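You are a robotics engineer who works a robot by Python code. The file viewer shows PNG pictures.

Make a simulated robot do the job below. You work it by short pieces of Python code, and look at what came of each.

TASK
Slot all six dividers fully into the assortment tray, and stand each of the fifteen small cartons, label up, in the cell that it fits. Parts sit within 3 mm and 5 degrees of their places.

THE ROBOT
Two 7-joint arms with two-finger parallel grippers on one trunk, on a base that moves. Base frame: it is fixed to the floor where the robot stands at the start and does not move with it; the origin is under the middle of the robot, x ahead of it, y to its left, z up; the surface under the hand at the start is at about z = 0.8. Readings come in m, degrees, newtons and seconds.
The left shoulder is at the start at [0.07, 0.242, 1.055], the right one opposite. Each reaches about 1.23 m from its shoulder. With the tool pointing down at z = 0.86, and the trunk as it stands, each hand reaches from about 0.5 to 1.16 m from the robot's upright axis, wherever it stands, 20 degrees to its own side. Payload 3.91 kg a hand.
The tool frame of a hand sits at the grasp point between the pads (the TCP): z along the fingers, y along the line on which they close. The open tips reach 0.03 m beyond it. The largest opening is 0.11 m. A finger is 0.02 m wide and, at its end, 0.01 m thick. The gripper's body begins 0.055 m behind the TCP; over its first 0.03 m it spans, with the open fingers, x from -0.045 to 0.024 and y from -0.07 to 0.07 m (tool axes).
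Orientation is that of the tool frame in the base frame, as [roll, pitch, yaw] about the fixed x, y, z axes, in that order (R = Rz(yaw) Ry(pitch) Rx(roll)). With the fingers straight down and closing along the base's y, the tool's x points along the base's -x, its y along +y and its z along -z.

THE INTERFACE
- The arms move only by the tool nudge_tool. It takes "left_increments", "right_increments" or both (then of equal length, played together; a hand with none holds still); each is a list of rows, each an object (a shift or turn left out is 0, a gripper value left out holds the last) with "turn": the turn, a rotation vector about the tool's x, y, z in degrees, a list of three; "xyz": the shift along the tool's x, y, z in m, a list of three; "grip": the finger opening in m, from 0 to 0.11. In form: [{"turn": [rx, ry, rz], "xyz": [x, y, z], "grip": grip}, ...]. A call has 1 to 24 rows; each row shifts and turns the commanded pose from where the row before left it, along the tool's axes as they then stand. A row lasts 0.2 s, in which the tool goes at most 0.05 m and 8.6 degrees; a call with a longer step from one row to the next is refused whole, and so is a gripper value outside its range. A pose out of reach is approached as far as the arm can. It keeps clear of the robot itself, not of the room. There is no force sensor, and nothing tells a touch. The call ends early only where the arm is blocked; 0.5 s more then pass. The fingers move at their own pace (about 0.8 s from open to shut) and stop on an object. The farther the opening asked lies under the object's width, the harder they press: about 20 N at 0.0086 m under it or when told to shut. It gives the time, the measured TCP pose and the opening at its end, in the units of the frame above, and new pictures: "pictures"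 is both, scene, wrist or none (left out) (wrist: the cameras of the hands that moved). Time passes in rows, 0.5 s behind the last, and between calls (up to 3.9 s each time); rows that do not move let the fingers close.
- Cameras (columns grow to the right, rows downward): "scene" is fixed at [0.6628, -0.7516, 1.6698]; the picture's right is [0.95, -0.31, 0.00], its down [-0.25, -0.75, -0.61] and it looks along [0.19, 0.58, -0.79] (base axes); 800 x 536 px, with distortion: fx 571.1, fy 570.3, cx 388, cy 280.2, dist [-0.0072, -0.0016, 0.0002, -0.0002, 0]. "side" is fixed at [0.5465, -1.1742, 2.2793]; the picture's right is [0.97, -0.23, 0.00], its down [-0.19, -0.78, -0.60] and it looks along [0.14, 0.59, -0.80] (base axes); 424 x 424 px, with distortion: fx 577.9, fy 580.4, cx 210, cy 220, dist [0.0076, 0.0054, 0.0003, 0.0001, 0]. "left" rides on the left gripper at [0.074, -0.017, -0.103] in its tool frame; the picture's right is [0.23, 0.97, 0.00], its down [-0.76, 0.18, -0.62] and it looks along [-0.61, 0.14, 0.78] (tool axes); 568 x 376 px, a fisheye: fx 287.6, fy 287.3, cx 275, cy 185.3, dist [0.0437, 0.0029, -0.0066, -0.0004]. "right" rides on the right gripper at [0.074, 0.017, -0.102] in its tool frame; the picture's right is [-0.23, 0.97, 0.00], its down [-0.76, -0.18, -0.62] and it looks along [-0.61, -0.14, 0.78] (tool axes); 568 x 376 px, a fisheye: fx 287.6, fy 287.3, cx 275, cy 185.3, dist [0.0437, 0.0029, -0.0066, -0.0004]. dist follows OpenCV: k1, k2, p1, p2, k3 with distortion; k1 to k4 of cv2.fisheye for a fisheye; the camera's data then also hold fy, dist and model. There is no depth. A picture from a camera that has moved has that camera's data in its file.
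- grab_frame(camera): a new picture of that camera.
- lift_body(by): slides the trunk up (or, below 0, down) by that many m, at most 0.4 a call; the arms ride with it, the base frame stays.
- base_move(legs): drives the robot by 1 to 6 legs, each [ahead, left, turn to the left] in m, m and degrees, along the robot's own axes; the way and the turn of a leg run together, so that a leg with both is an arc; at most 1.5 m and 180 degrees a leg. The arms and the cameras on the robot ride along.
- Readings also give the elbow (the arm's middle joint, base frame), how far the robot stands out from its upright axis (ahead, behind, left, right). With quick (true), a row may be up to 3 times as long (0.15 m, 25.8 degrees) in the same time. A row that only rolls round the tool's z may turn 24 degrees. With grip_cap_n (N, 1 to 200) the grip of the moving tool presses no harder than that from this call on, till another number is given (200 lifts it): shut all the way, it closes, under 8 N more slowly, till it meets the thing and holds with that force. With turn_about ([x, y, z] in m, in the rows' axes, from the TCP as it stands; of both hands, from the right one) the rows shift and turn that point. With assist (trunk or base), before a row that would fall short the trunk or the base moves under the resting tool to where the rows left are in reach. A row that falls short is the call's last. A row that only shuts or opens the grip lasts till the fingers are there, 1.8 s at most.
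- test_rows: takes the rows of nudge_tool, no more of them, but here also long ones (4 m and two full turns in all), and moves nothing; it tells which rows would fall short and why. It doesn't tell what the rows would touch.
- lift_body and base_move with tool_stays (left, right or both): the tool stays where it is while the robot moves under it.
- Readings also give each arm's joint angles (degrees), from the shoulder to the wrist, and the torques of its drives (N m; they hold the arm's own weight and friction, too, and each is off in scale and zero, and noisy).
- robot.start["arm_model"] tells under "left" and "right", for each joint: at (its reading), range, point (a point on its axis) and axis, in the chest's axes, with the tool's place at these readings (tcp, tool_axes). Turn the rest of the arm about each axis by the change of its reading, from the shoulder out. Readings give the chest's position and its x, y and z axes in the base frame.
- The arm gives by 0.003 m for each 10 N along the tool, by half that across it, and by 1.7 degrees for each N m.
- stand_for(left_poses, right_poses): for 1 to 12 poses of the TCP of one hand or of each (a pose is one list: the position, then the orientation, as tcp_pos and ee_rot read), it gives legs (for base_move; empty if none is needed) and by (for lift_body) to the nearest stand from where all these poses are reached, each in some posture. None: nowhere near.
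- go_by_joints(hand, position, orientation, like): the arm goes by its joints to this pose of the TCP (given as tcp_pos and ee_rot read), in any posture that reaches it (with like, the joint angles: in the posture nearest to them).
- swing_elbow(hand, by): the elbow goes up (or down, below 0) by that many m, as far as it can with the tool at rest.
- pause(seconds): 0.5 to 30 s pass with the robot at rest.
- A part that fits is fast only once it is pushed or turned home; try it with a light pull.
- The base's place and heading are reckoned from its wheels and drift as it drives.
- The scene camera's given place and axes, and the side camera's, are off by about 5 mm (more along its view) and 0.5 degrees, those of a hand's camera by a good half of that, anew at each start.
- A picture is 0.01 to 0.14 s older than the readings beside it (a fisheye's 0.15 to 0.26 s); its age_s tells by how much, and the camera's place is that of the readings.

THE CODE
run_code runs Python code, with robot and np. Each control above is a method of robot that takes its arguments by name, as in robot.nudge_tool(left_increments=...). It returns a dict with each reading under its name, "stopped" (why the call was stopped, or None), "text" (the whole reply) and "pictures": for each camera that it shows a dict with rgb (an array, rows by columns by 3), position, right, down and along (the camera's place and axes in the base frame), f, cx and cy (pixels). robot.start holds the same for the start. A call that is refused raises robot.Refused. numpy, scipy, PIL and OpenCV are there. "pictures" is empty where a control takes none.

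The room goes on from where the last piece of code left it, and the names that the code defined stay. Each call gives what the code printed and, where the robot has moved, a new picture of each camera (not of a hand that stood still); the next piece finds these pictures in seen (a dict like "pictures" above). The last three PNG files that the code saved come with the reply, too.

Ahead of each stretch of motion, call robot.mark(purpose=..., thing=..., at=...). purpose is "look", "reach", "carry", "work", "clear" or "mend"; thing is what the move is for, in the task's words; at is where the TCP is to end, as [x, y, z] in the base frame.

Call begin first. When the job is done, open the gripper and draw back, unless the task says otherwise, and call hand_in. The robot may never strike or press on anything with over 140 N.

Request:
begin()

```text
The code runs in /workdir/runs/start0.
clock: 0.0
left_tcp_pos: [0.8807, 0.0684, 1.1386]
left_ee_rot: [179.9, 0.0, -180.0]
left_opening: 0.1101
left_joint angles: [106.3, 25.0, -84.7, 76.4, -78.5, 104.7, -126.4]
left_joint torques: [56.19, -2.75, 16.51, -1.83, -0.27, -0.05, -0.47]
left_elbow: [0.5558, 0.4373, 1.2015]
right_tcp_pos: [0.6805, -0.4483, 1.07]
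right_ee_rot: [179.9, -0.1, -180.0]
right_opening: 0.1102
right_joint angles: [-22.9, 125.9, 26.1, 108.6, 120.6, -78.5, 30.8]
right_joint torques: [28.54, 25.72, 17.25, -9.93, -0.04, 0.41, -0.04]
right_elbow: [0.2286, -0.6697, 1.3444]
trunk travel left (down, up): [-0.5, 0.44]
robot x, y, heading: [0.0001, 0.0004, 0.1]
stands out: [0.943, 0.27, 0.522, 0.774]
chest position: [0.0094, -0.0027, 1.0534]
chest axes: [[1.0, 0.0, -0.0095], [0.0, 1.0, 0.0024], [0.0095, -0.0024, 1.0]]
at 0 s; pictures: scene, right, left, side
```

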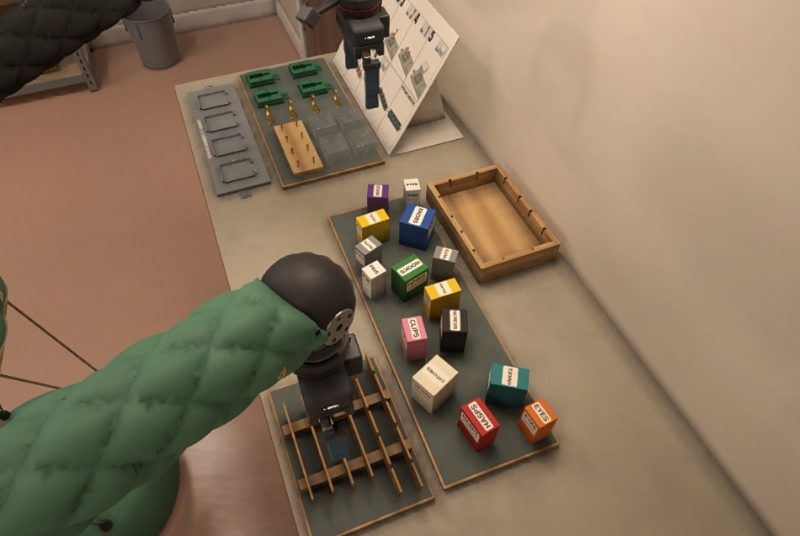

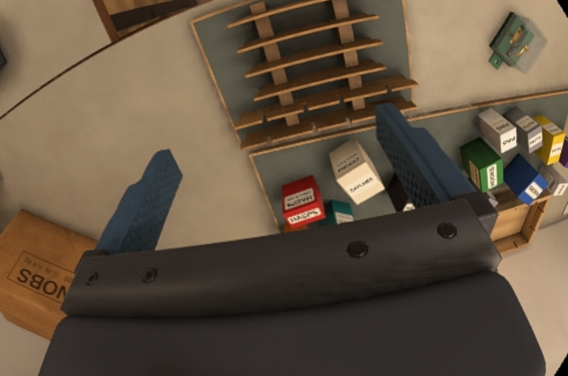

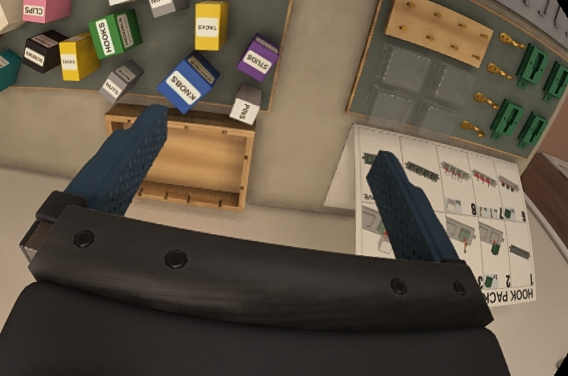

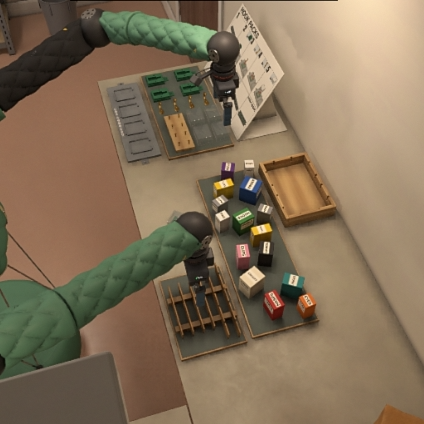

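```python
import cv2, json, os
from PIL import Image
print(robot.start.keys())
print(robot.start['text'])
print(robot.start['arm_model'])
for k,v in robot.start['pictures'].items():
    print(k,{a:b for a,b in v.items() if a!='rgb'}, v['rgb'].shape)
print(os.getcwd(), os.listdir('.'))
S0=robot.start['pictures']
def crop(img,x0,y0,x1,y1,s,name,interp=cv2.INTER_CUBIC):
    c=cv2.resize(np.ascontiguousarray(img[y0:y1,x0:x1]),None,fx=s,fy=s,interpolation=interp)
    Image.fromarray(c).save(name); return c
crop(S0['scene']['rgb'],410,150,580,300,7,'a.png')
crop(S0['scene']['rgb'],320,165,570,470,4,'b.png')
crop(S0['scene']['rgb'],250,340,450,536,5,'c.png')
```

```text
dict_keys(['stopped', 'text', 'clock', 'left_tcp_pos', 'left_ee_rot', 'left_opening', 'left_joint angles', 'left_joint torques', 'left_elbow', 'right_tcp_pos', 'right_ee_rot', 'right_opening', 'right_joint angles', 'right_joint torques', 'right_elbow', 'trunk travel left (down, up)', 'robot x, y, heading', 'stands out', 'chest position', 'chest axes', 'pictures', 'arm_model'])
clock: 0.0
left_tcp_pos: [0.8807, 0.0684, 1.1386]
left_ee_rot: [179.9, 0.0, -180.0]
left_opening: 0.1101
left_joint angles: [106.3, 25.0, -84.7, 76.4, -78.5, 104.7, -126.4]
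left_joint torques: [56.19, -2.75, 16.51, -1.83, -0.27, -0.05, -0.47]
left_elbow: [0.5558, 0.4373, 1.2015]
right_tcp_pos: [0.6805, -0.4483, 1.07]
right_ee_rot: [179.9, -0.1, -180.0]
right_opening: 0.1102
right_joint angles: [-22.9, 125.9, 26.1, 108.6, 120.6, -78.5, 30.8]
right_joint torques: [28.54, 25.72, 17.25, -9.93, -0.04, 0.41, -0.04]
right_elbow: [0.2286, -0.6697, 1.3444]
trunk travel left (down, up): [-0.5, 0.44]
robot x, y, heading: [0.0001, 0.0004, 0.1]
stands out: [0.943, 0.27, 0.522, 0.774]
chest position: [0.0094, -0.0027, 1.0534]
chest axes: [[1.0, 0.0, -0.0095], [0.0, 1.0, 0.0024], [0.0095, -0.0024, 1.0]]
{'left': {'at': [106.29, 24.98, -84.72, 76.38, -78.52, 104.74, -126.4], 'range': [[-66.0, 170.0], [-23.0, 147.0], [-147.0, 147.0], [2.0, 144.0], [-164.0, 164.0], [-115.0, 115.0], [-172.0, 172.0]], 'point': [[0.06, 0.1584, 0.0009], [0.06, 0.2451, 0.0007], [0.2007, 0.3137, 0.0432], [0.5431, 0.4403, 0.15], [0.6621, 0.3393, 0.2004], [0.8555, 0.0756, 0.2912], [0.8565, 0.0754, 0.2362]], 'axis': [[0.0, -1.0, 0.0024], [-0.2896, 0.0023, 0.9571], [-0.8676, -0.423, -0.2615], [0.3256, -0.0856, -0.9416], [-0.5697, 0.7771, -0.2677], [0.8043, 0.5941, 0.0128], [-0.0185, 0.0035, 0.9998]], 'slides': [False, False, False, False, False, False, False], 'tcp': [0.859, 0.0749, 0.1012], 'tool_axes': [[-0.9998, -0.0008, -0.0185], [-0.0007, 1.0, -0.0035], [0.0185, -0.0035, -0.9998]]}, 'right': {'at': [-22.93, 125.86, 26.08, 108.59, 120.6, -78.51, 30.83], 'range': [[-66.0, 170.0], [-23.0, 147.0], [-147.0, 147.0], [2.0, 144.0], [-164.0, 164.0], [-115.0, 115.0], [-172.0, 172.0]], 'point': [[0.06, -0.1533, 0.0017], [0.06, -0.2399, 0.0019], [0.0962, -0.3712, 0.0901], [0.2165, -0.668, 0.2954], [0.3707, -0.6132, 0.2847], [0.6574, -0.4428, 0.2216], [0.6584, -0.443, 0.1666]], 'axis': [[0.0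, -1.0, 0.0024], [-0.9247, 0.0009, 0.3808], [0.223, -0.8092, 0.5436], [-0.1293, 0.5281, 0.8393], [0.8447, 0.502, -0.1858], [0.5129, -0.8584, 0.0126], [0.0183, -0.0037, -0.9998]], 'slides': [False, False, False, False, False, False, False], 'tcp': [0.6609, -0.4435, 0.0317], 'tool_axes': [[-0.9998, -0.0006, -0.0183], [-0.0006, 1.0, -0.0038], [0.0183, -0.0037, -0.9998]]}}
scene {'position': array([ 0.6628, -0.7516,  1.6698]), 'right': array([ 0.9503, -0.3114,  0.    ]), 'down': array([-0.2474, -0.7549, -0.6074]), 'along': array([ 0.1892,  0.5772, -0.7944]), 'f': 571.1, 'cx': 388.0, 'cy': 280.2, 'fy': 570.3, 'dist': array([-0.0072, -0.0016,  0.0002, -0.0002,  0.    ]), 'model': 'radial', 'age_s': 0.073} (536, 800, 3)
right {'position': array([ 0.6072, -0.4316,  1.1723]), 'right': array([ 2.267e-01,  9.740e-01, -3.000e-04]), 'down': array([ 0.7614, -0.1771,  0.6236]), 'along': array([ 0.6072, -0.1417, -0.7818]), 'f': 287.6, 'cx': 275.0, 'cy': 185.3, 'fy': 287.3, 'dist': array([ 0.0437,  0.0029, -0.0066, -0.0004]), 'model': 'fisheye', 'age_s': 0.233} (376, 568, 3)
left {'position': array([0.8072, 0.0518, 1.2403]), 'right': array([-0.2273,  0.9739,  0.0019]), 'down': array([0.7625, 0.1767, 0.6225]), 'along': array([ 0.6058,  0.143 , -0.7827]), 'f': 287.6, 'cx': 275.0, 'cy': 185.3, 'fy': 287.3, 'dist': array([ 0.0437,  0.0029, -0.0066, -0.0004]), 'model': 'fisheye', 'age_s': 0.244} (376, 568, 3)
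side {'position': array([ 0.5465, -1.1742,  2.2793]), 'right': array([ 0.9725, -0.2329,  0.    ]), 'down': array([-0.1857, -0.7753, -0.6037]), 'along': array([ 0.1406,  0.5871, -0.7972]), 'f': 577.9, 'cx': 210.0, 'cy': 220.0, 'fy': 580.4, 'dist': array([0.0076, 0.0054, 0.0003, 0.0001, 0.    ]), 'model': 'radial', 'age_s': 0.079} (424, 424, 3)
/workdir/runs/start0 ['now.json', '.link', '.new', '.mark', '.shown', 'printed.txt', 'pics']
at 0 s; pictures: a.png, b.png, c.png
```

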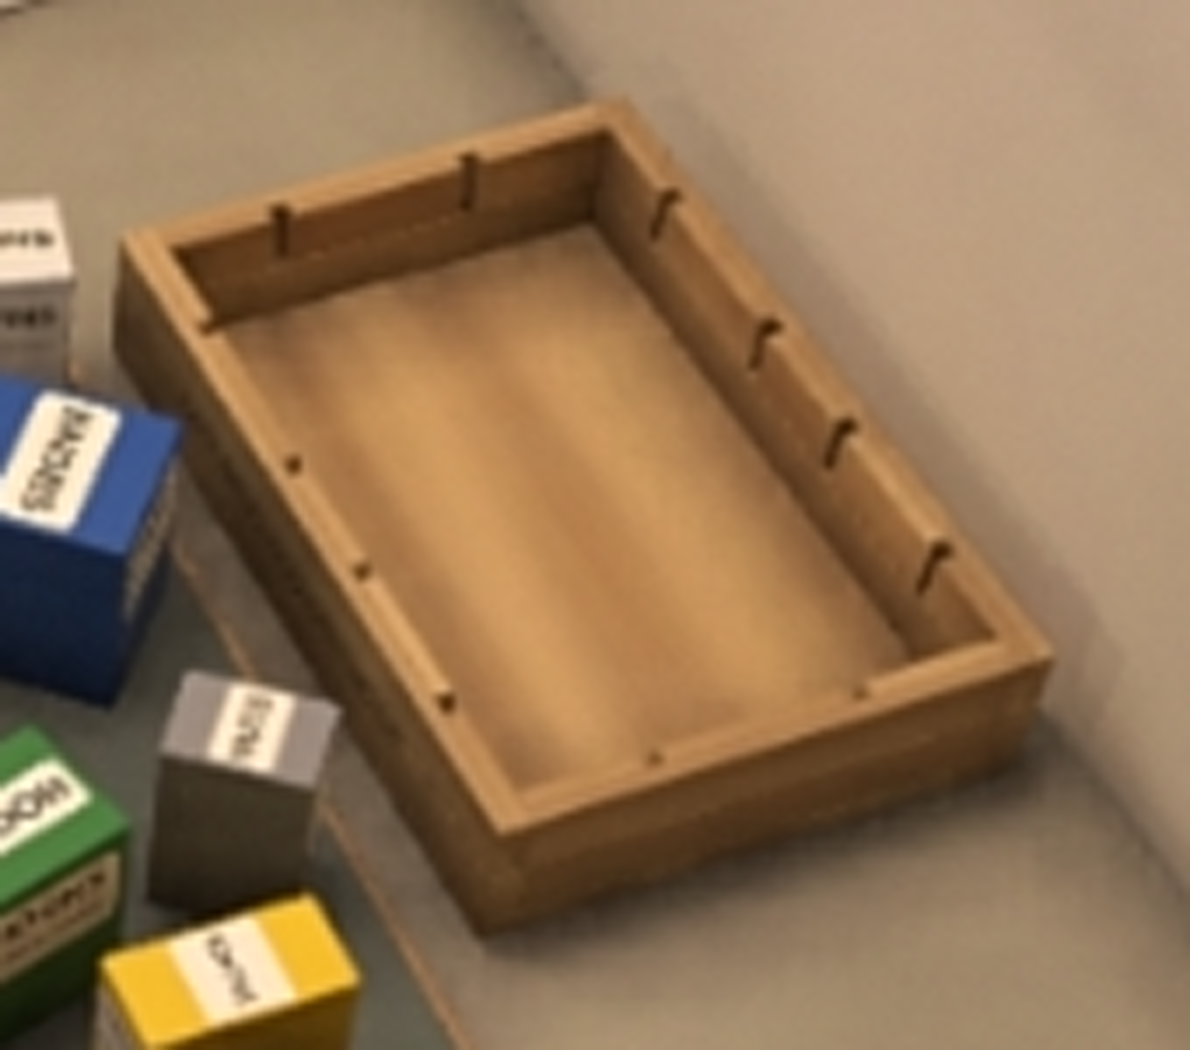

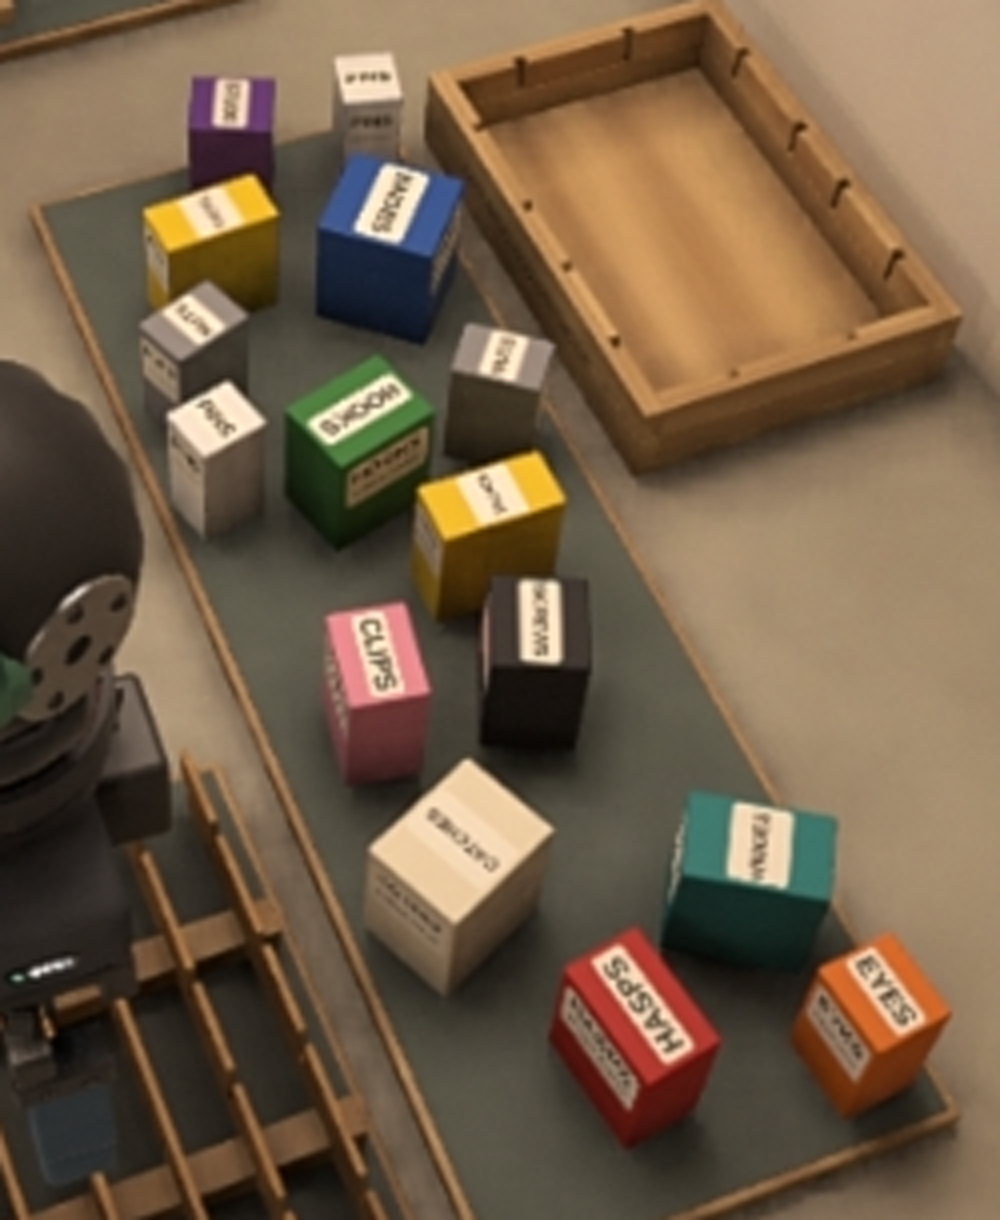

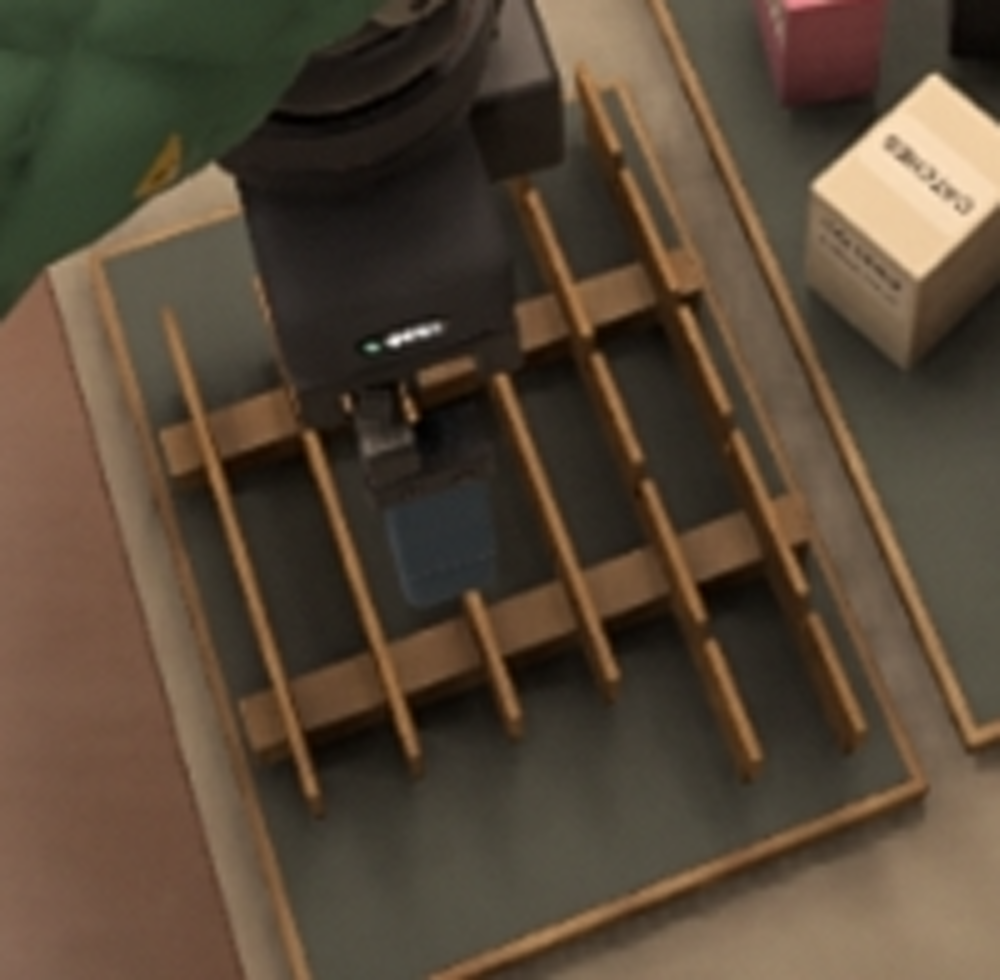

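```python
crop(S0['right']['rgb'],190,0,440,160,5,'a.png')
crop(S0['left']['rgb'],0,0,300,220,4,'b.png')
crop(S0['side']['rgb'],140,130,350,370,5,'c.png')
print(os.listdir('pics'))
```

```text
['001_scene.png', '001_right.png', '000_scene.png', '000_left.json', '001_right.json', '000_left.png', '000_scene.json', '001_side.png', '001_side.json', '000_right.png', '001_left.png', '001_left.json', '000_side.json', '001_scene.json', '000_right.json', '000_side.png']
at 0 s; pictures: a.png, b.png, c.png
```

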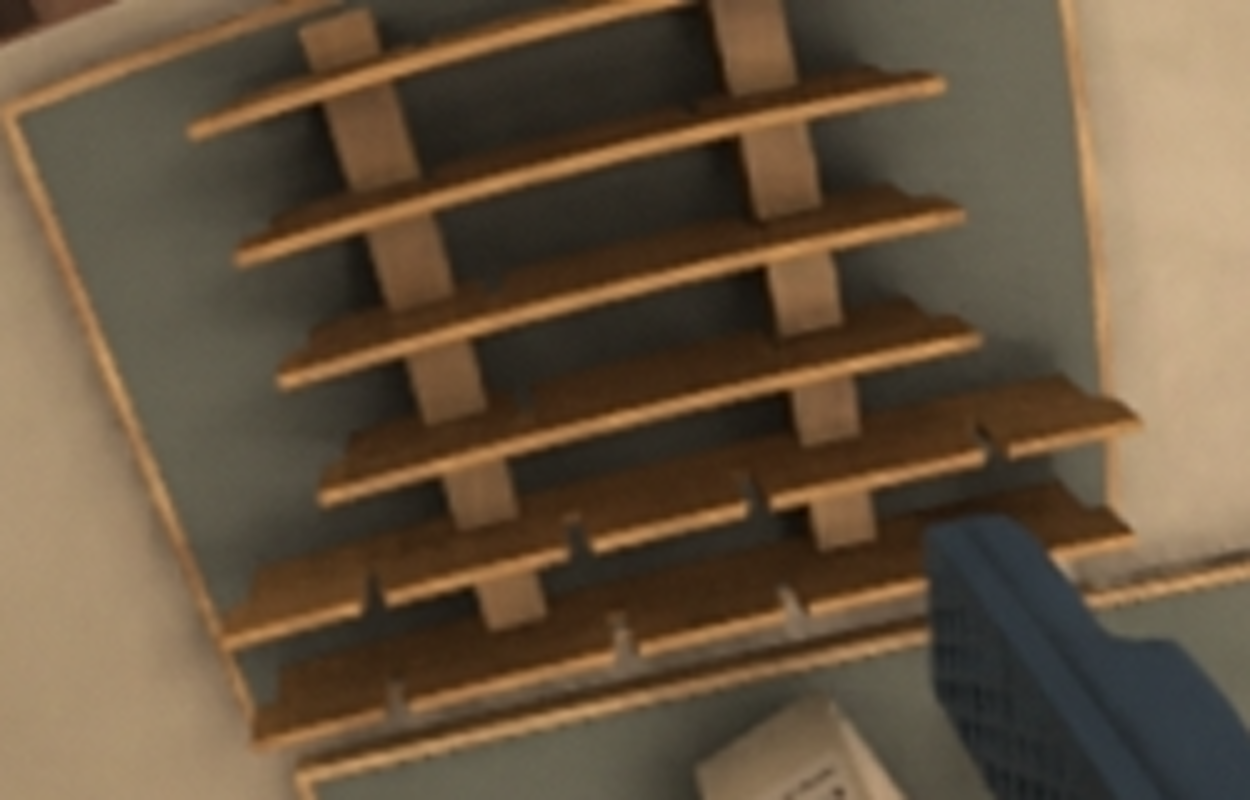

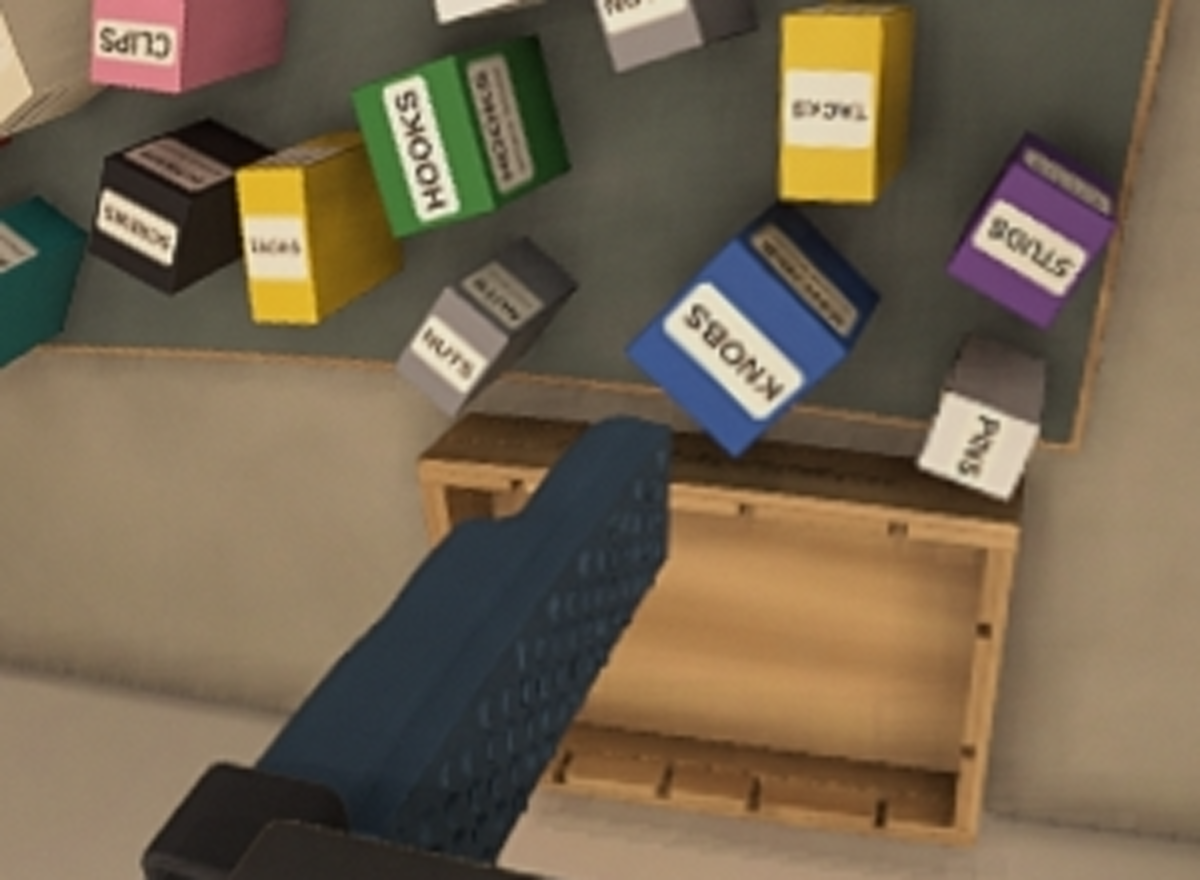

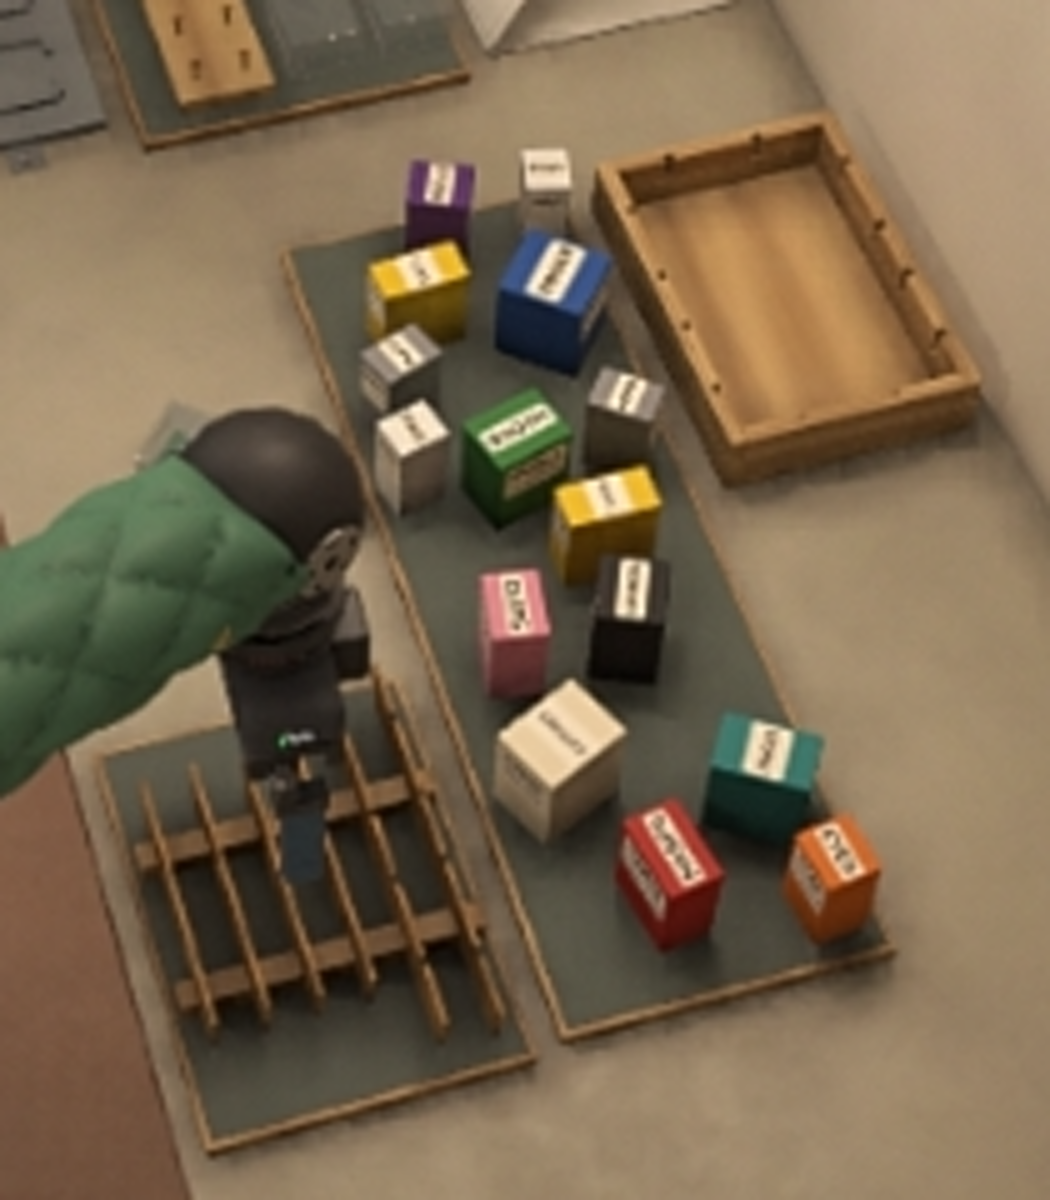

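```python
from scipy.spatial.transform import Rotation as Rot
from scipy.optimize import least_squares
np.set_printoptions(precision=4,suppress=True,linewidth=160)
def camR(c):
    R=np.array([c['right'],c['down'],c['along']],float)
    u,s,vt=np.linalg.svd(R); return u@vt
def proj(c,P):
    P=np.asarray(P,float); one=P.ndim==1; P=np.atleast_2d(P)
    q=(P-c['position'])@camR(c).T
    d=c['dist']
    if c['model']=='fisheye':
        r=np.hypot(q[:,0],q[:,1]); th=np.arctan2(r,q[:,2])
        td=th*(1+d[0]*th**2+d[1]*th**4+d[2]*th**6+d[3]*th**8)
        s=td/np.maximum(r,1e-12); x=q[:,0]*s; y=q[:,1]*s
    else:
        a=q[:,0]/q[:,2]; b=q[:,1]/q[:,2]; r2=a*a+b*b
        k=1+d[0]*r2+d[1]*r2**2+d[4]*r2**3
        x=a*k+2*d[2]*a*b+d[3]*(r2+2*a*a); y=b*k+d[2]*(r2+2*b*b)+2*d[3]*a*b
    o=np.stack([c['f']*x+c['cx'],c['fy']*y+c['cy']],1)
    return o[0] if one else o
def ray(c,uv):
    uv=np.asarray(uv,float); x=(uv[0]-c['cx'])/c['f']; y=(uv[1]-c['cy'])/c['fy']; d=c['dist']
    if c['model']=='fisheye':
        td=np.hypot(x,y); th=td
        for _ in range(20): th=td/(1+d[0]*th**2+d[1]*th**4+d[2]*th**6+d[3]*th**8)
        v=np.array([np.sin(th)*x/max(td,1e-12),np.sin(th)*y/max(td,1e-12),np.cos(th)])
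    else:
        a,b=x,y
        for _ in range(20):
            r2=a*a+b*b;k=1+d[0]*r2+d[1]*r2**2+d[4]*r2**3
            a=(x-2*d[2]*a*b-d[3]*(r2+2*a*a))/k; b=(y-d[2]*(r2+2*b*b)-2*d[3]*a*b)/k
        v=np.array([a,b,1.]); v/=np.linalg.norm(v)
    return camR(c).T@v
def onz(c,uv,z):
    r=ray(c,uv); return c['position']+r*(z-c['position'][2])/r[2]
def tri(obs):
    A=np.zeros((3,3));b=np.zeros(3)
    for c,uv in obs:
        r=ray(c,uv);M=np.eye(3)-np.outer(r,r);A+=M;b+=M@c['position']
    P=np.linalg.solve(A,b)
    return P,[np.round(proj(c,P)-uv,1) for c,uv in obs]
def un(x0,y0,s):
    return lambda x,y: np.array([x0+(x+.5)/s-.5,y0+(y+.5)/s-.5])
sa=un(410,150,7); sb=un(320,165,4); sc=un(250,340,5); ra=un(190,0,5); lb=un(0,0,4); dc=un(140,130,5)
cs,cl,cr,cd=S0['scene'],S0['left'],S0['right'],S0['side']
for n,o in dict(
 tray_nl=[(cs,sa(122,237)),(cl,lb(1020,527)),(cd,dc(595,168))],
 tray_nr=[(cs,sa(503,836)),(cl,lb(418,458)),(cd,dc(732,447))],
 tray_fl=[(cs,sa(622,96)),(cl,lb(975,840)),(cd,dc(828,113))],
 tray_nr_bot=[(cs,sa(484,938)),(cl,lb(470,413)),(cd,dc(724,486))],
 knobs_a=[(cs,sb(349,153)),(cl,lb(848,350)),(cd,dc(533,230))],
 knobs_b=[(cs,sb(466,180)),(cl,lb(737,456)),(cd,dc(613,254))],
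 knobs_c=[(cs,sb(434,253)),(cl,lb(628,351)),(cd,dc(582,315))],
 mat_nr=[(cs,sc(972,748)),(cr,ra(298,772)),(cd,dc(565,1038))],
 rack_fr=[(cs,sc(924,787)),(cd,dc(534,1058))],
 short4=[(cs,sc(612,688)),(cr,ra(320,497)),(cd,dc(371,988))],
 short1=[(cs,sc(316,803)),(cr,ra(189,133)),(cd,dc(213,1027))],
 long1=[(cs,sc(752,770)),(cr,ra(223,643)),(cd,dc(444,1027))],
 long2=[(cs,sc(855,740)),(cr,ra(254,742)),(cd,dc(498,1022))],
 long2b=[(cs,sc(582,66)),(cr,ra(1133,540)),(cd,dc(377,672))],
).items(): print(n,*tri(o))
g=robot.grab_frame(camera='scene')
print(g['text']); print(np.abs(g['pictures']['scene']['rgb'].astype(int)-cs['rgb']).mean())
```

```text
tray_nl [1.015  0.0692 0.8464] [array([-1.2, -1.8]), array([ 0.2, -0.5]), array([0.9, 1.1])]
tray_nr [ 1.0291 -0.1787  0.8498] [array([-1.3, -2.4]), array([-0.1,  0.2]), array([0.6, 1.5])]
tray_fl [1.1825 0.0792 0.8474] [array([-1.5, -1.7]), array([0.1, 0.3]), array([0.8, 1.3])]
tray_nr_bot [ 1.0295 -0.1771  0.8047] [array([-1.8, -2.8]), array([-0.2,  0.6]), array([0.6, 1.9])]
knobs_a [ 0.9472 -0.0005  0.8769] [array([-0.3, -2.1]), array([0.2, 0.8]), array([-0.1,  1.5])]
knobs_b [ 0.9927 -0.0349  0.8781] [array([-1.5, -2.6]), array([0.1, 0.8]), array([0.5, 1.8])]
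knobs_c [ 0.9601 -0.0768  0.878 ] [array([-1.7, -1.8]), array([-0.,  1.]), array([0.6, 1.4])]
mat_nr [ 0.8233 -0.5202  0.8133] [array([-1.7, -2.6]), array([0.7, 1.9]), array([-0.1,  2. ])]
rack_fr [ 0.7983 -0.5423  0.8587] [array([-0.6,  0.2]), array([ 0.3, -0.1])]
short4 [ 0.7236 -0.4845  0.8554] [array([-1.8, -2. ]), array([-0.1,  0.9]), array([0.5, 1.1])]
short1 [ 0.6355 -0.4893  0.8586] [array([-2.5, -2.7]), array([-0.2,  1.8]), array([0.5, 1.4])]
long1 [ 0.7548 -0.5179  0.8571] [array([-1.5, -3.1]), array([-0.2,  1.2]), array([0.2, 1.7])]
long2 [ 0.7851 -0.5193  0.8542] [array([-1.5, -2.3]), array([-0.2,  0.8]), array([0.4, 1.2])]
long2b [ 0.7758 -0.2849  0.8494] [array([-1. , -1.2]), array([0.4, 0.4]), array([0.4, 0.9])]
taken
0.8104601990049751
at 0 s; pictures: none, as the robot has not moved
```

```python
def avg(cam,n=6):
    fs=[robot.grab_frame(camera=cam)['pictures'][cam] for _ in range(n)]
    c=dict(fs[-1]); c['rgb']=np.mean([f['rgb'].astype(np.float32) for f in fs],0).astype(np.float32); return c
A0={k:avg(k) for k in ['scene','left','right','side']}
def u8(i): return np.clip(i,0,255).astype(np.uint8)
z=0.848
print('near wall slots (scene)',[onz(cs,sa(*p),z) for p in [(206,327),(293,465),(361,571),(447,702)]])
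print('far wall slots',[onz(cs,sa(*p),z) for p in [(672,195),(770,326),(846,427),(941,551)]])
print('end +y',[onz(cs,sa(*p),z) for p in [(281,210),(470,158)]])
print('end -y',[onz(cs,sa(*p),z) for p in [(655,760),(859,694)]])
print('inner',[onz(cs,sa(*p),z) for p in [(172,250),(604,128),(1000,640),(520,800)]])
print('outer',[onz(cs,sa(*p),z) for p in [(122,237),(622,96),(1053,657),(503,836)]])
z=0.854
for n,pts in dict(l1=[(223,643),(373,606),(580,550),(759,505),(997,456),(1137,426)],l2=[(254,742),(398,712),(626,657),(795,614),(1133,540)],s4=[(320,497),(982,340)],s3=[(278,383),(965,214)],s2=[(235,260),(945,85)]).items():
    print(n,[onz(cr,ra(*p),z)[:2] for p in pts])
def gam(i,g=0.6): return u8(255*(i/255.)**g)
crop(gam(A0['right']['rgb']),220,0,430,160,6,'a.png',cv2.INTER_LANCZOS4)
crop(u8(A0['left']['rgb']),95,90,265,220,7,'b.png',cv2.INTER_LANCZOS4)
print(robot.stand_for(right_poses=[[1.16,0.05,0.88,180,0,180],[1.16,0.05,0.98,180,0,180],[0.635,-0.41,0.86,180,0,90],[1.13,-0.05,0.95,180,0,-90]]))
print('table edge',onz(cs,(177,86),0.8),onz(cs,(299,535),0.8),'wall',onz(cs,(560,255),0.8),onz(cs,(770,530),0.8))
print('sign',tri([(cs,(460,37)),(cd,(285,72))]),onz(cs,(391,154),0.8),onz(cs,(463,138),0.8))
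```

```text
near wall slots (scene) [array([1.0247, 0.0183, 0.848 ]), array([ 1.028 , -0.0412,  0.848 ]), array([ 1.0307, -0.0847,  0.848 ]), array([ 1.0343, -0.1361,  0.848 ])]
far wall slots [array([1.1783, 0.0274, 0.848 ]), array([ 1.1814, -0.0325,  0.848 ]), array([ 1.1838, -0.0764,  0.848 ]), array([ 1.1871, -0.128 ,  0.848 ])]
end +y [array([1.0641, 0.0578, 0.848 ]), array([1.1271, 0.0613, 0.848 ])]
end -y [array([ 1.079 , -0.1721,  0.848 ]), array([ 1.1414, -0.1681,  0.848 ])]
inner [array([1.0269, 0.0518, 0.848 ]), array([1.1714, 0.0611, 0.848 ]), array([ 1.187 , -0.1626,  0.848 ]), array([ 1.0391, -0.1735,  0.848 ])]
outer [array([1.0148, 0.0616, 0.848 ]), array([1.1828, 0.0727, 0.848 ]), array([ 1.1978, -0.1726,  0.848 ]), array([ 1.0299, -0.1833,  0.848 ])]
l1 [array([ 0.7546, -0.518 ]), array([ 0.7536, -0.4793]), array([ 0.7501, -0.4275]), array([ 0.7471, -0.3835]), array([ 0.7445, -0.3238]), array([ 0.7419, -0.2869])]
l2 [array([ 0.7841, -0.5189]), array([ 0.7841, -0.4805]), array([ 0.7812, -0.4212]), array([ 0.7779, -0.3777]), array([ 0.7727, -0.2876])]
s4 [array([ 0.723 , -0.4843]), array([ 0.7149, -0.326 ])]
s3 [array([ 0.6937, -0.4863]), array([ 0.6847, -0.3278])]
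s2 [array([ 0.6638, -0.4877]), array([ 0.6552, -0.3295])]
{'stopped': None, 'text': 'legs: [[0.3, 0.15, 0.0]]\nby: 0.0', 'legs': [[0.3, 0.15, 0.0]], 'by': 0.0, 'pictures': {}}
table edge [0.5471 0.6558 0.8   ] [ 0.6059 -0.5166  0.8   ] wall [ 1.2142 -0.166   0.8   ] [ 1.2522 -0.7226  0.8   ]
sign (array([1.1657, 0.3017, 1.0176]), [array([-2.1, -0.8]), array([1.3, 0.6])]) [0.9909 0.2273 0.8   ] [1.1713 0.2289 0.8   ]
at 0 s; pictures: scene, side, a.png, b.png
```

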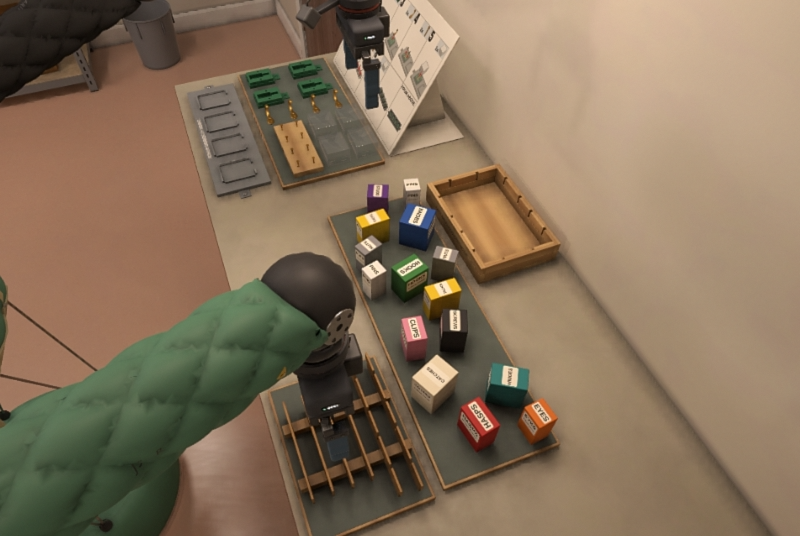

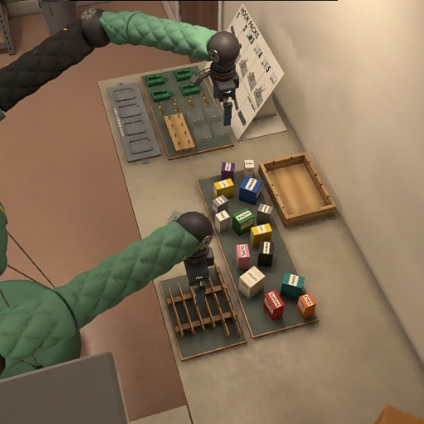

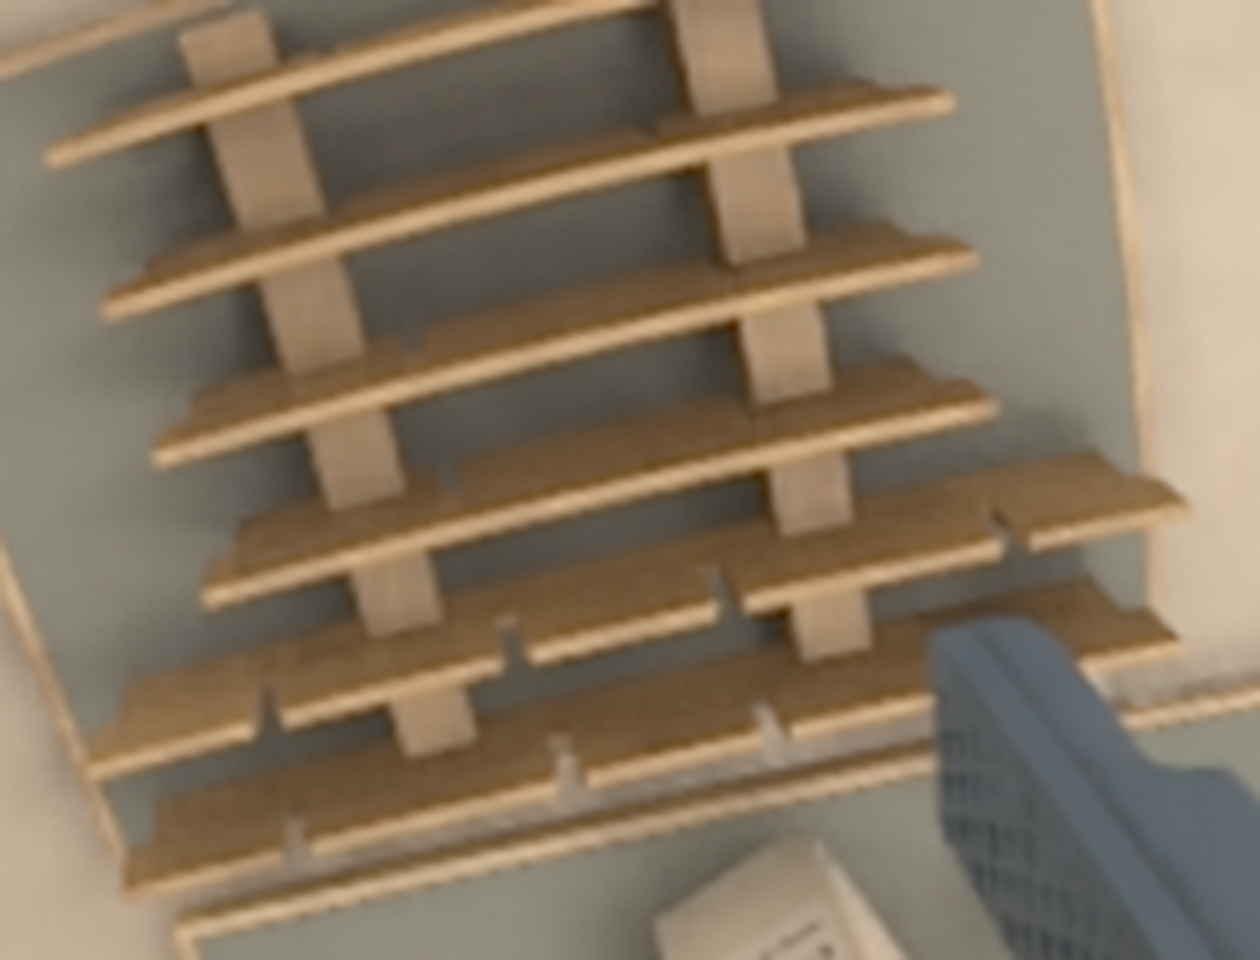

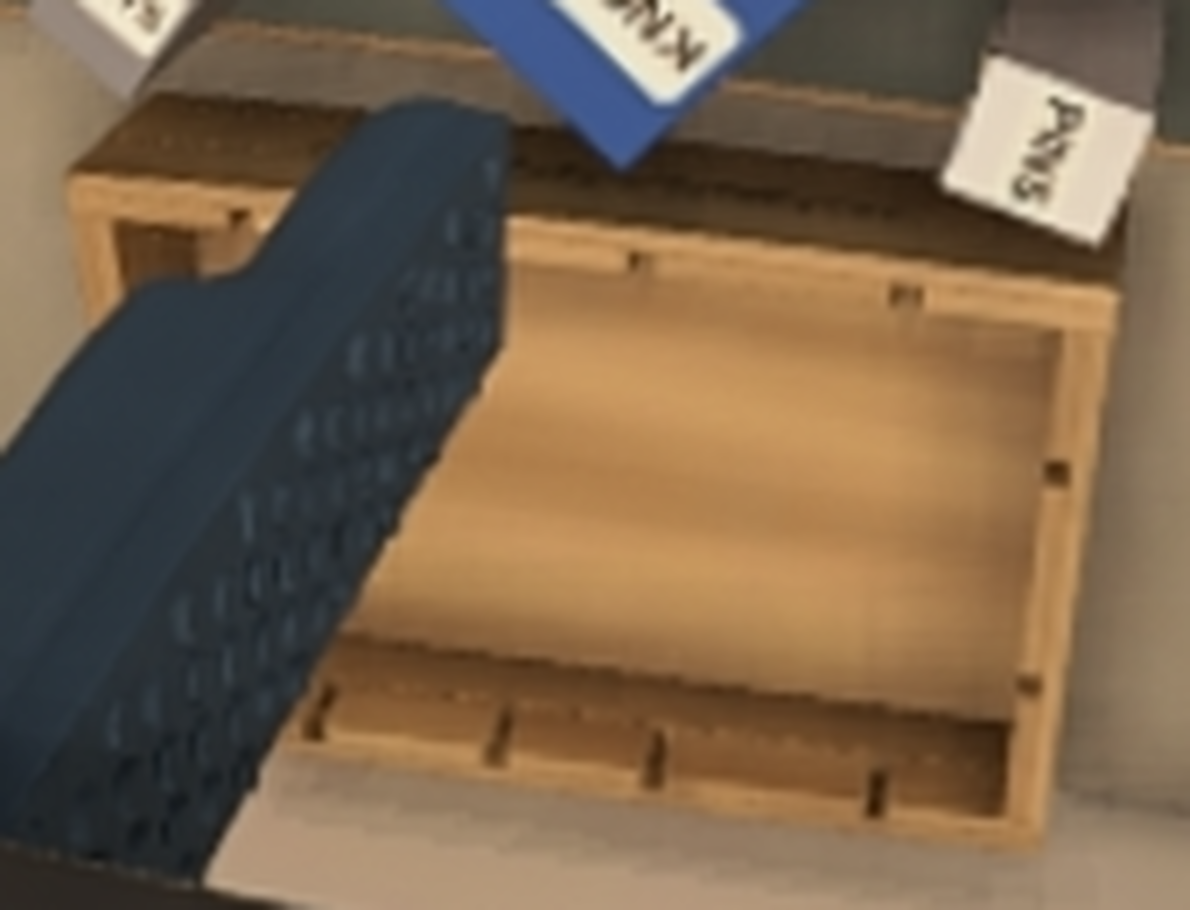

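```python
def poses(dx,dy):
    L=[[1.165,0.045,0.89,180,0,183],[1.165,0.045,0.97,180,0,183],[1.165,0.045,0.89,180,0,273],[1.17,-0.15,0.89,180,0,183],[0.632,-0.41,0.86,180,0,273],[0.632,-0.41,0.86,180,0,93],[0.632,-0.41,0.97,180,0,93],[1.135,-0.05,0.95,180,0,273],[1.135,-0.05,0.86,180,0,273],[0.95,-0.5,0.89,180,0,180]]
    return [[p[0]-dx,p[1]-dy]+p[2:] for p in L]
for dx,dy in [(0.15,0),(0.2,0),(0.2,0.05),(0.2,0.1),(0.24,0),(0.24,0.05),(0.24,0.1)]:
    print(dx,dy,robot.stand_for(right_poses=poses(dx,dy))['text'].replace('\n',' '))
AM=robot.start['arm_model']
def fk(h,q,full=False):
    m=AM[h]; R=np.eye(3); t=np.zeros(3); pts=[]
    for i in range(7):
        a=np.array(m['axis'][i]);a=a/np.linalg.norm(a);p=np.array(m['point'][i])
        pts.append(R@p+t)
        Ri=Rot.from_rotvec(a*np.radians(q[i]-m['at'][i])).as_matrix()
        t=R@(p-Ri@p)+t; R=R@Ri
    o=(R@np.array(m['tcp'])+t,R@np.array(m['tool_axes']).T)
    return o+(np.array(pts),) if full else o
print(fk('right',robot.start['right_joint angles']))
crop(u8(A0['side']['rgb']),0,200,220,424,4,'a.png')
```

```text
0.15 0 legs: [[0.15, 0.15, 0.0]] by: 0.0
0.2 0 legs: [[0.075, 0.15, 0.0]] by: 0.0
0.2 0.05 legs: [[0.075, 0.075, 0.0]] by: 0.0
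0.2 0.1 legs: [[0.075, 0.075, 0.0]] by: 0.0
0.24 0 legs: [[0.075, 0.15, 0.0]] by: 0.0
0.24 0.05 legs: [[0.075, 0.075, 0.0]] by: -0.1
0.24 0.1 legs: [[0.0, 0.0, 15.0]] by: 0.0
(array([ 0.6609, -0.4431,  0.0323]), array([[-0.9998, -0.0017,  0.0192],
       [-0.0017,  1.    , -0.0042],
       [-0.0192, -0.0043, -0.9998]]))
at 0 s; pictures: scene, side, a.png
```

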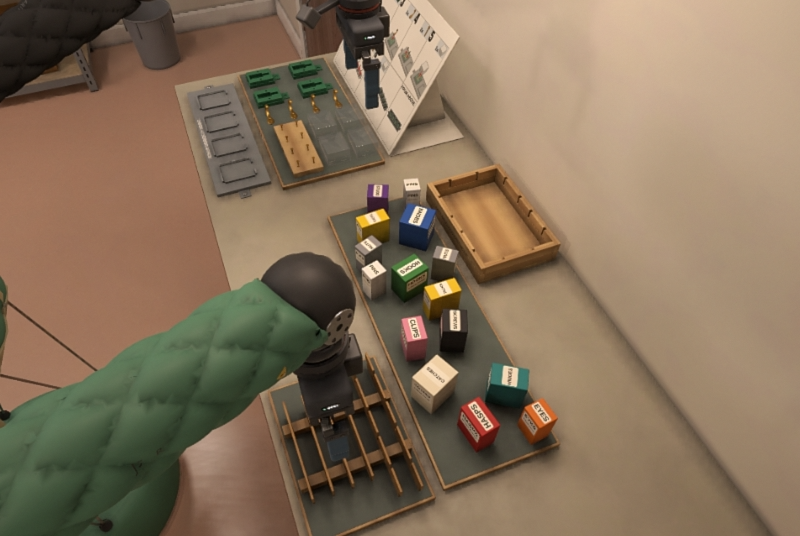

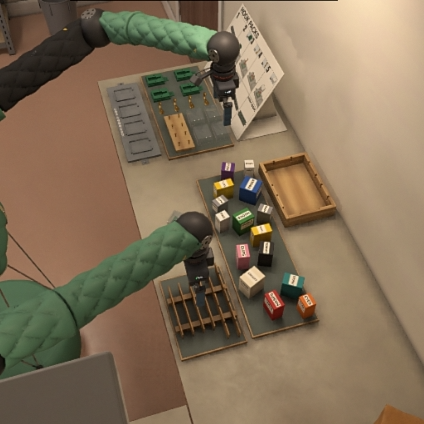

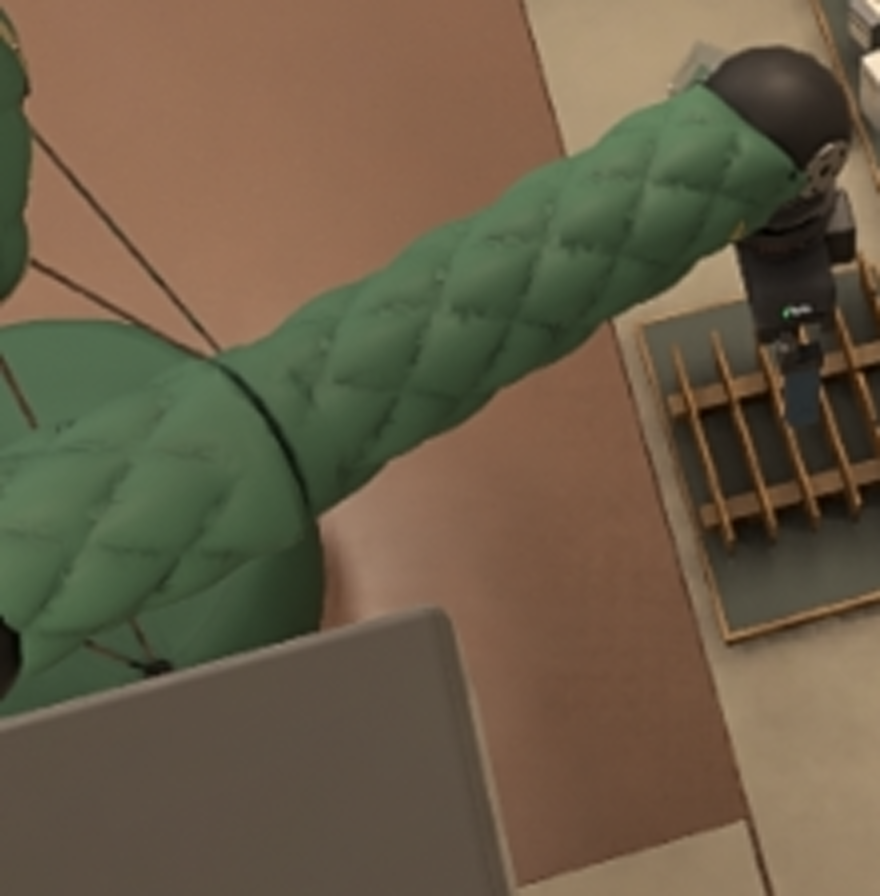

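```python
R0=np.diag([-1.,1.,-1.])
def Rof(p): # p=[x,y,z,psi,a,b]  (a,b small tilts about the yawed x and y)
    return Rot.from_euler('xyz',[p[4],p[5],p[3]],degrees=True).as_matrix()@R0
def pose_of(r,h,near=0.):
    R=Rot.from_euler('xyz',r[h+'_ee_rot'],degrees=True).as_matrix()
    a,b,psi=Rot.from_matrix(R@R0.T).as_euler('xyz',degrees=True)
    psi=near+(psi-near+180)%360-180
    return np.array(list(r[h+'_tcp_pos'])+[psi,a,b])
def rows_from(P,G=None):
    rows=[]
    for i in range(1,len(P)):
        Ra,Rb=Rof(P[i-1]),Rof(P[i])
        row={'xyz':[float(v) for v in Ra.T@(P[i][:3]-P[i-1][:3])],'turn':[float(v) for v in np.degrees(Rot.from_matrix(Ra.T@Rb).as_rotvec())]}
        if G is not None and G[i] is not None and np.isfinite(G[i]): row['grip']=float(np.clip(G[i],0,0.11))
        rows.append(row)
    return rows
def full(p):
    p=list(p); return np.array(p+[0.]*(6-len(p)),float)
pr=pose_of(robot.start,'right'); pl=pose_of(robot.start,'left'); print(pr,pl)
for dx,dy in [(0.14,0.0),(0.18,0.0),(0.18,0.1),(0.22,0.1)]:
    for z in [0.89,0.97]:
        t=robot.test_rows(right_increments=rows_from([pr,full([0.85,-0.3,0.98,3]),full([1.165-dx,0.045-dy,z,3])]))
        print(dx,dy,z,t['text'])
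```

```text
[ 0.6805 -0.4483  1.07    0.      0.1     0.1   ] [0.8807 0.0684 1.1386 0.     0.1    0.    ]
0.14 0.0 0.89 right hand would fall short: row 2 (row 2: joint 1, 2 at its end (1 is at the shoulder); short by 0.291 m and 0.0 degrees; another posture of the arm reaches the last pose; with assist the robot looks for a place from which the rows are in reach)
0.14 0.0 0.97 right hand would fall short: row 2 (row 2: joint 1, 2 at its end (1 is at the shoulder); short by 0.28 m and 0.0 degrees; another posture of the arm reaches the last pose; with assist the robot looks for a place from which the rows are in reach)
0.18 0.0 0.89 right hand would fall short: row 2 (row 2: joint 1, 2 at its end (1 is at the shoulder); short by 0.27 m and 0.0 degrees; another posture of the arm reaches the last pose; with assist the robot looks for a place from which the rows are in reach)
0.18 0.0 0.97 right hand would fall short: row 2 (row 2: joint 1, 2 at its end (1 is at the shoulder); short by 0.257 m and 0.0 degrees; the last pose is in reach with the trunk moved by 0.05 m; with assist the robot looks for a place from which the rows are in reach)
0.18 0.1 0.89 right hand would fall short: row 2 (row 2: joint 1, 2 at its end (1 is at the shoulder); short by 0.187 m and 0.0 degrees; another posture of the arm reaches the last pose; with assist the robot looks for a place from which the rows are in reach)
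0.18 0.1 0.97 right hand would fall short: row 2 (row 2: joint 1, 2 at its end (1 is at the shoulder); short by 0.174 m and 0.0 degrees; another posture of the arm reaches the last pose; with assist the robot looks for a place from which the rows are in reach)
0.22 0.1 0.89 right hand would fall short: row 2 (row 2: joint 1, 2 at its end (1 is at the shoulder); short by 0.164 m and 0.0 degrees; another posture of the arm reaches the last pose; with assist the robot looks for a place from which the rows are in reach)
0.22 0.1 0.97 right hand would fall short: row 2 (row 2: joint 1, 2 at its end (1 is at the shoulder); short by 0.15 m and 0.0 degrees; another posture of the arm reaches the last pose; with assist the robot looks for a place from which the rows are in reach)
at 0 s; pictures: scene, side
```

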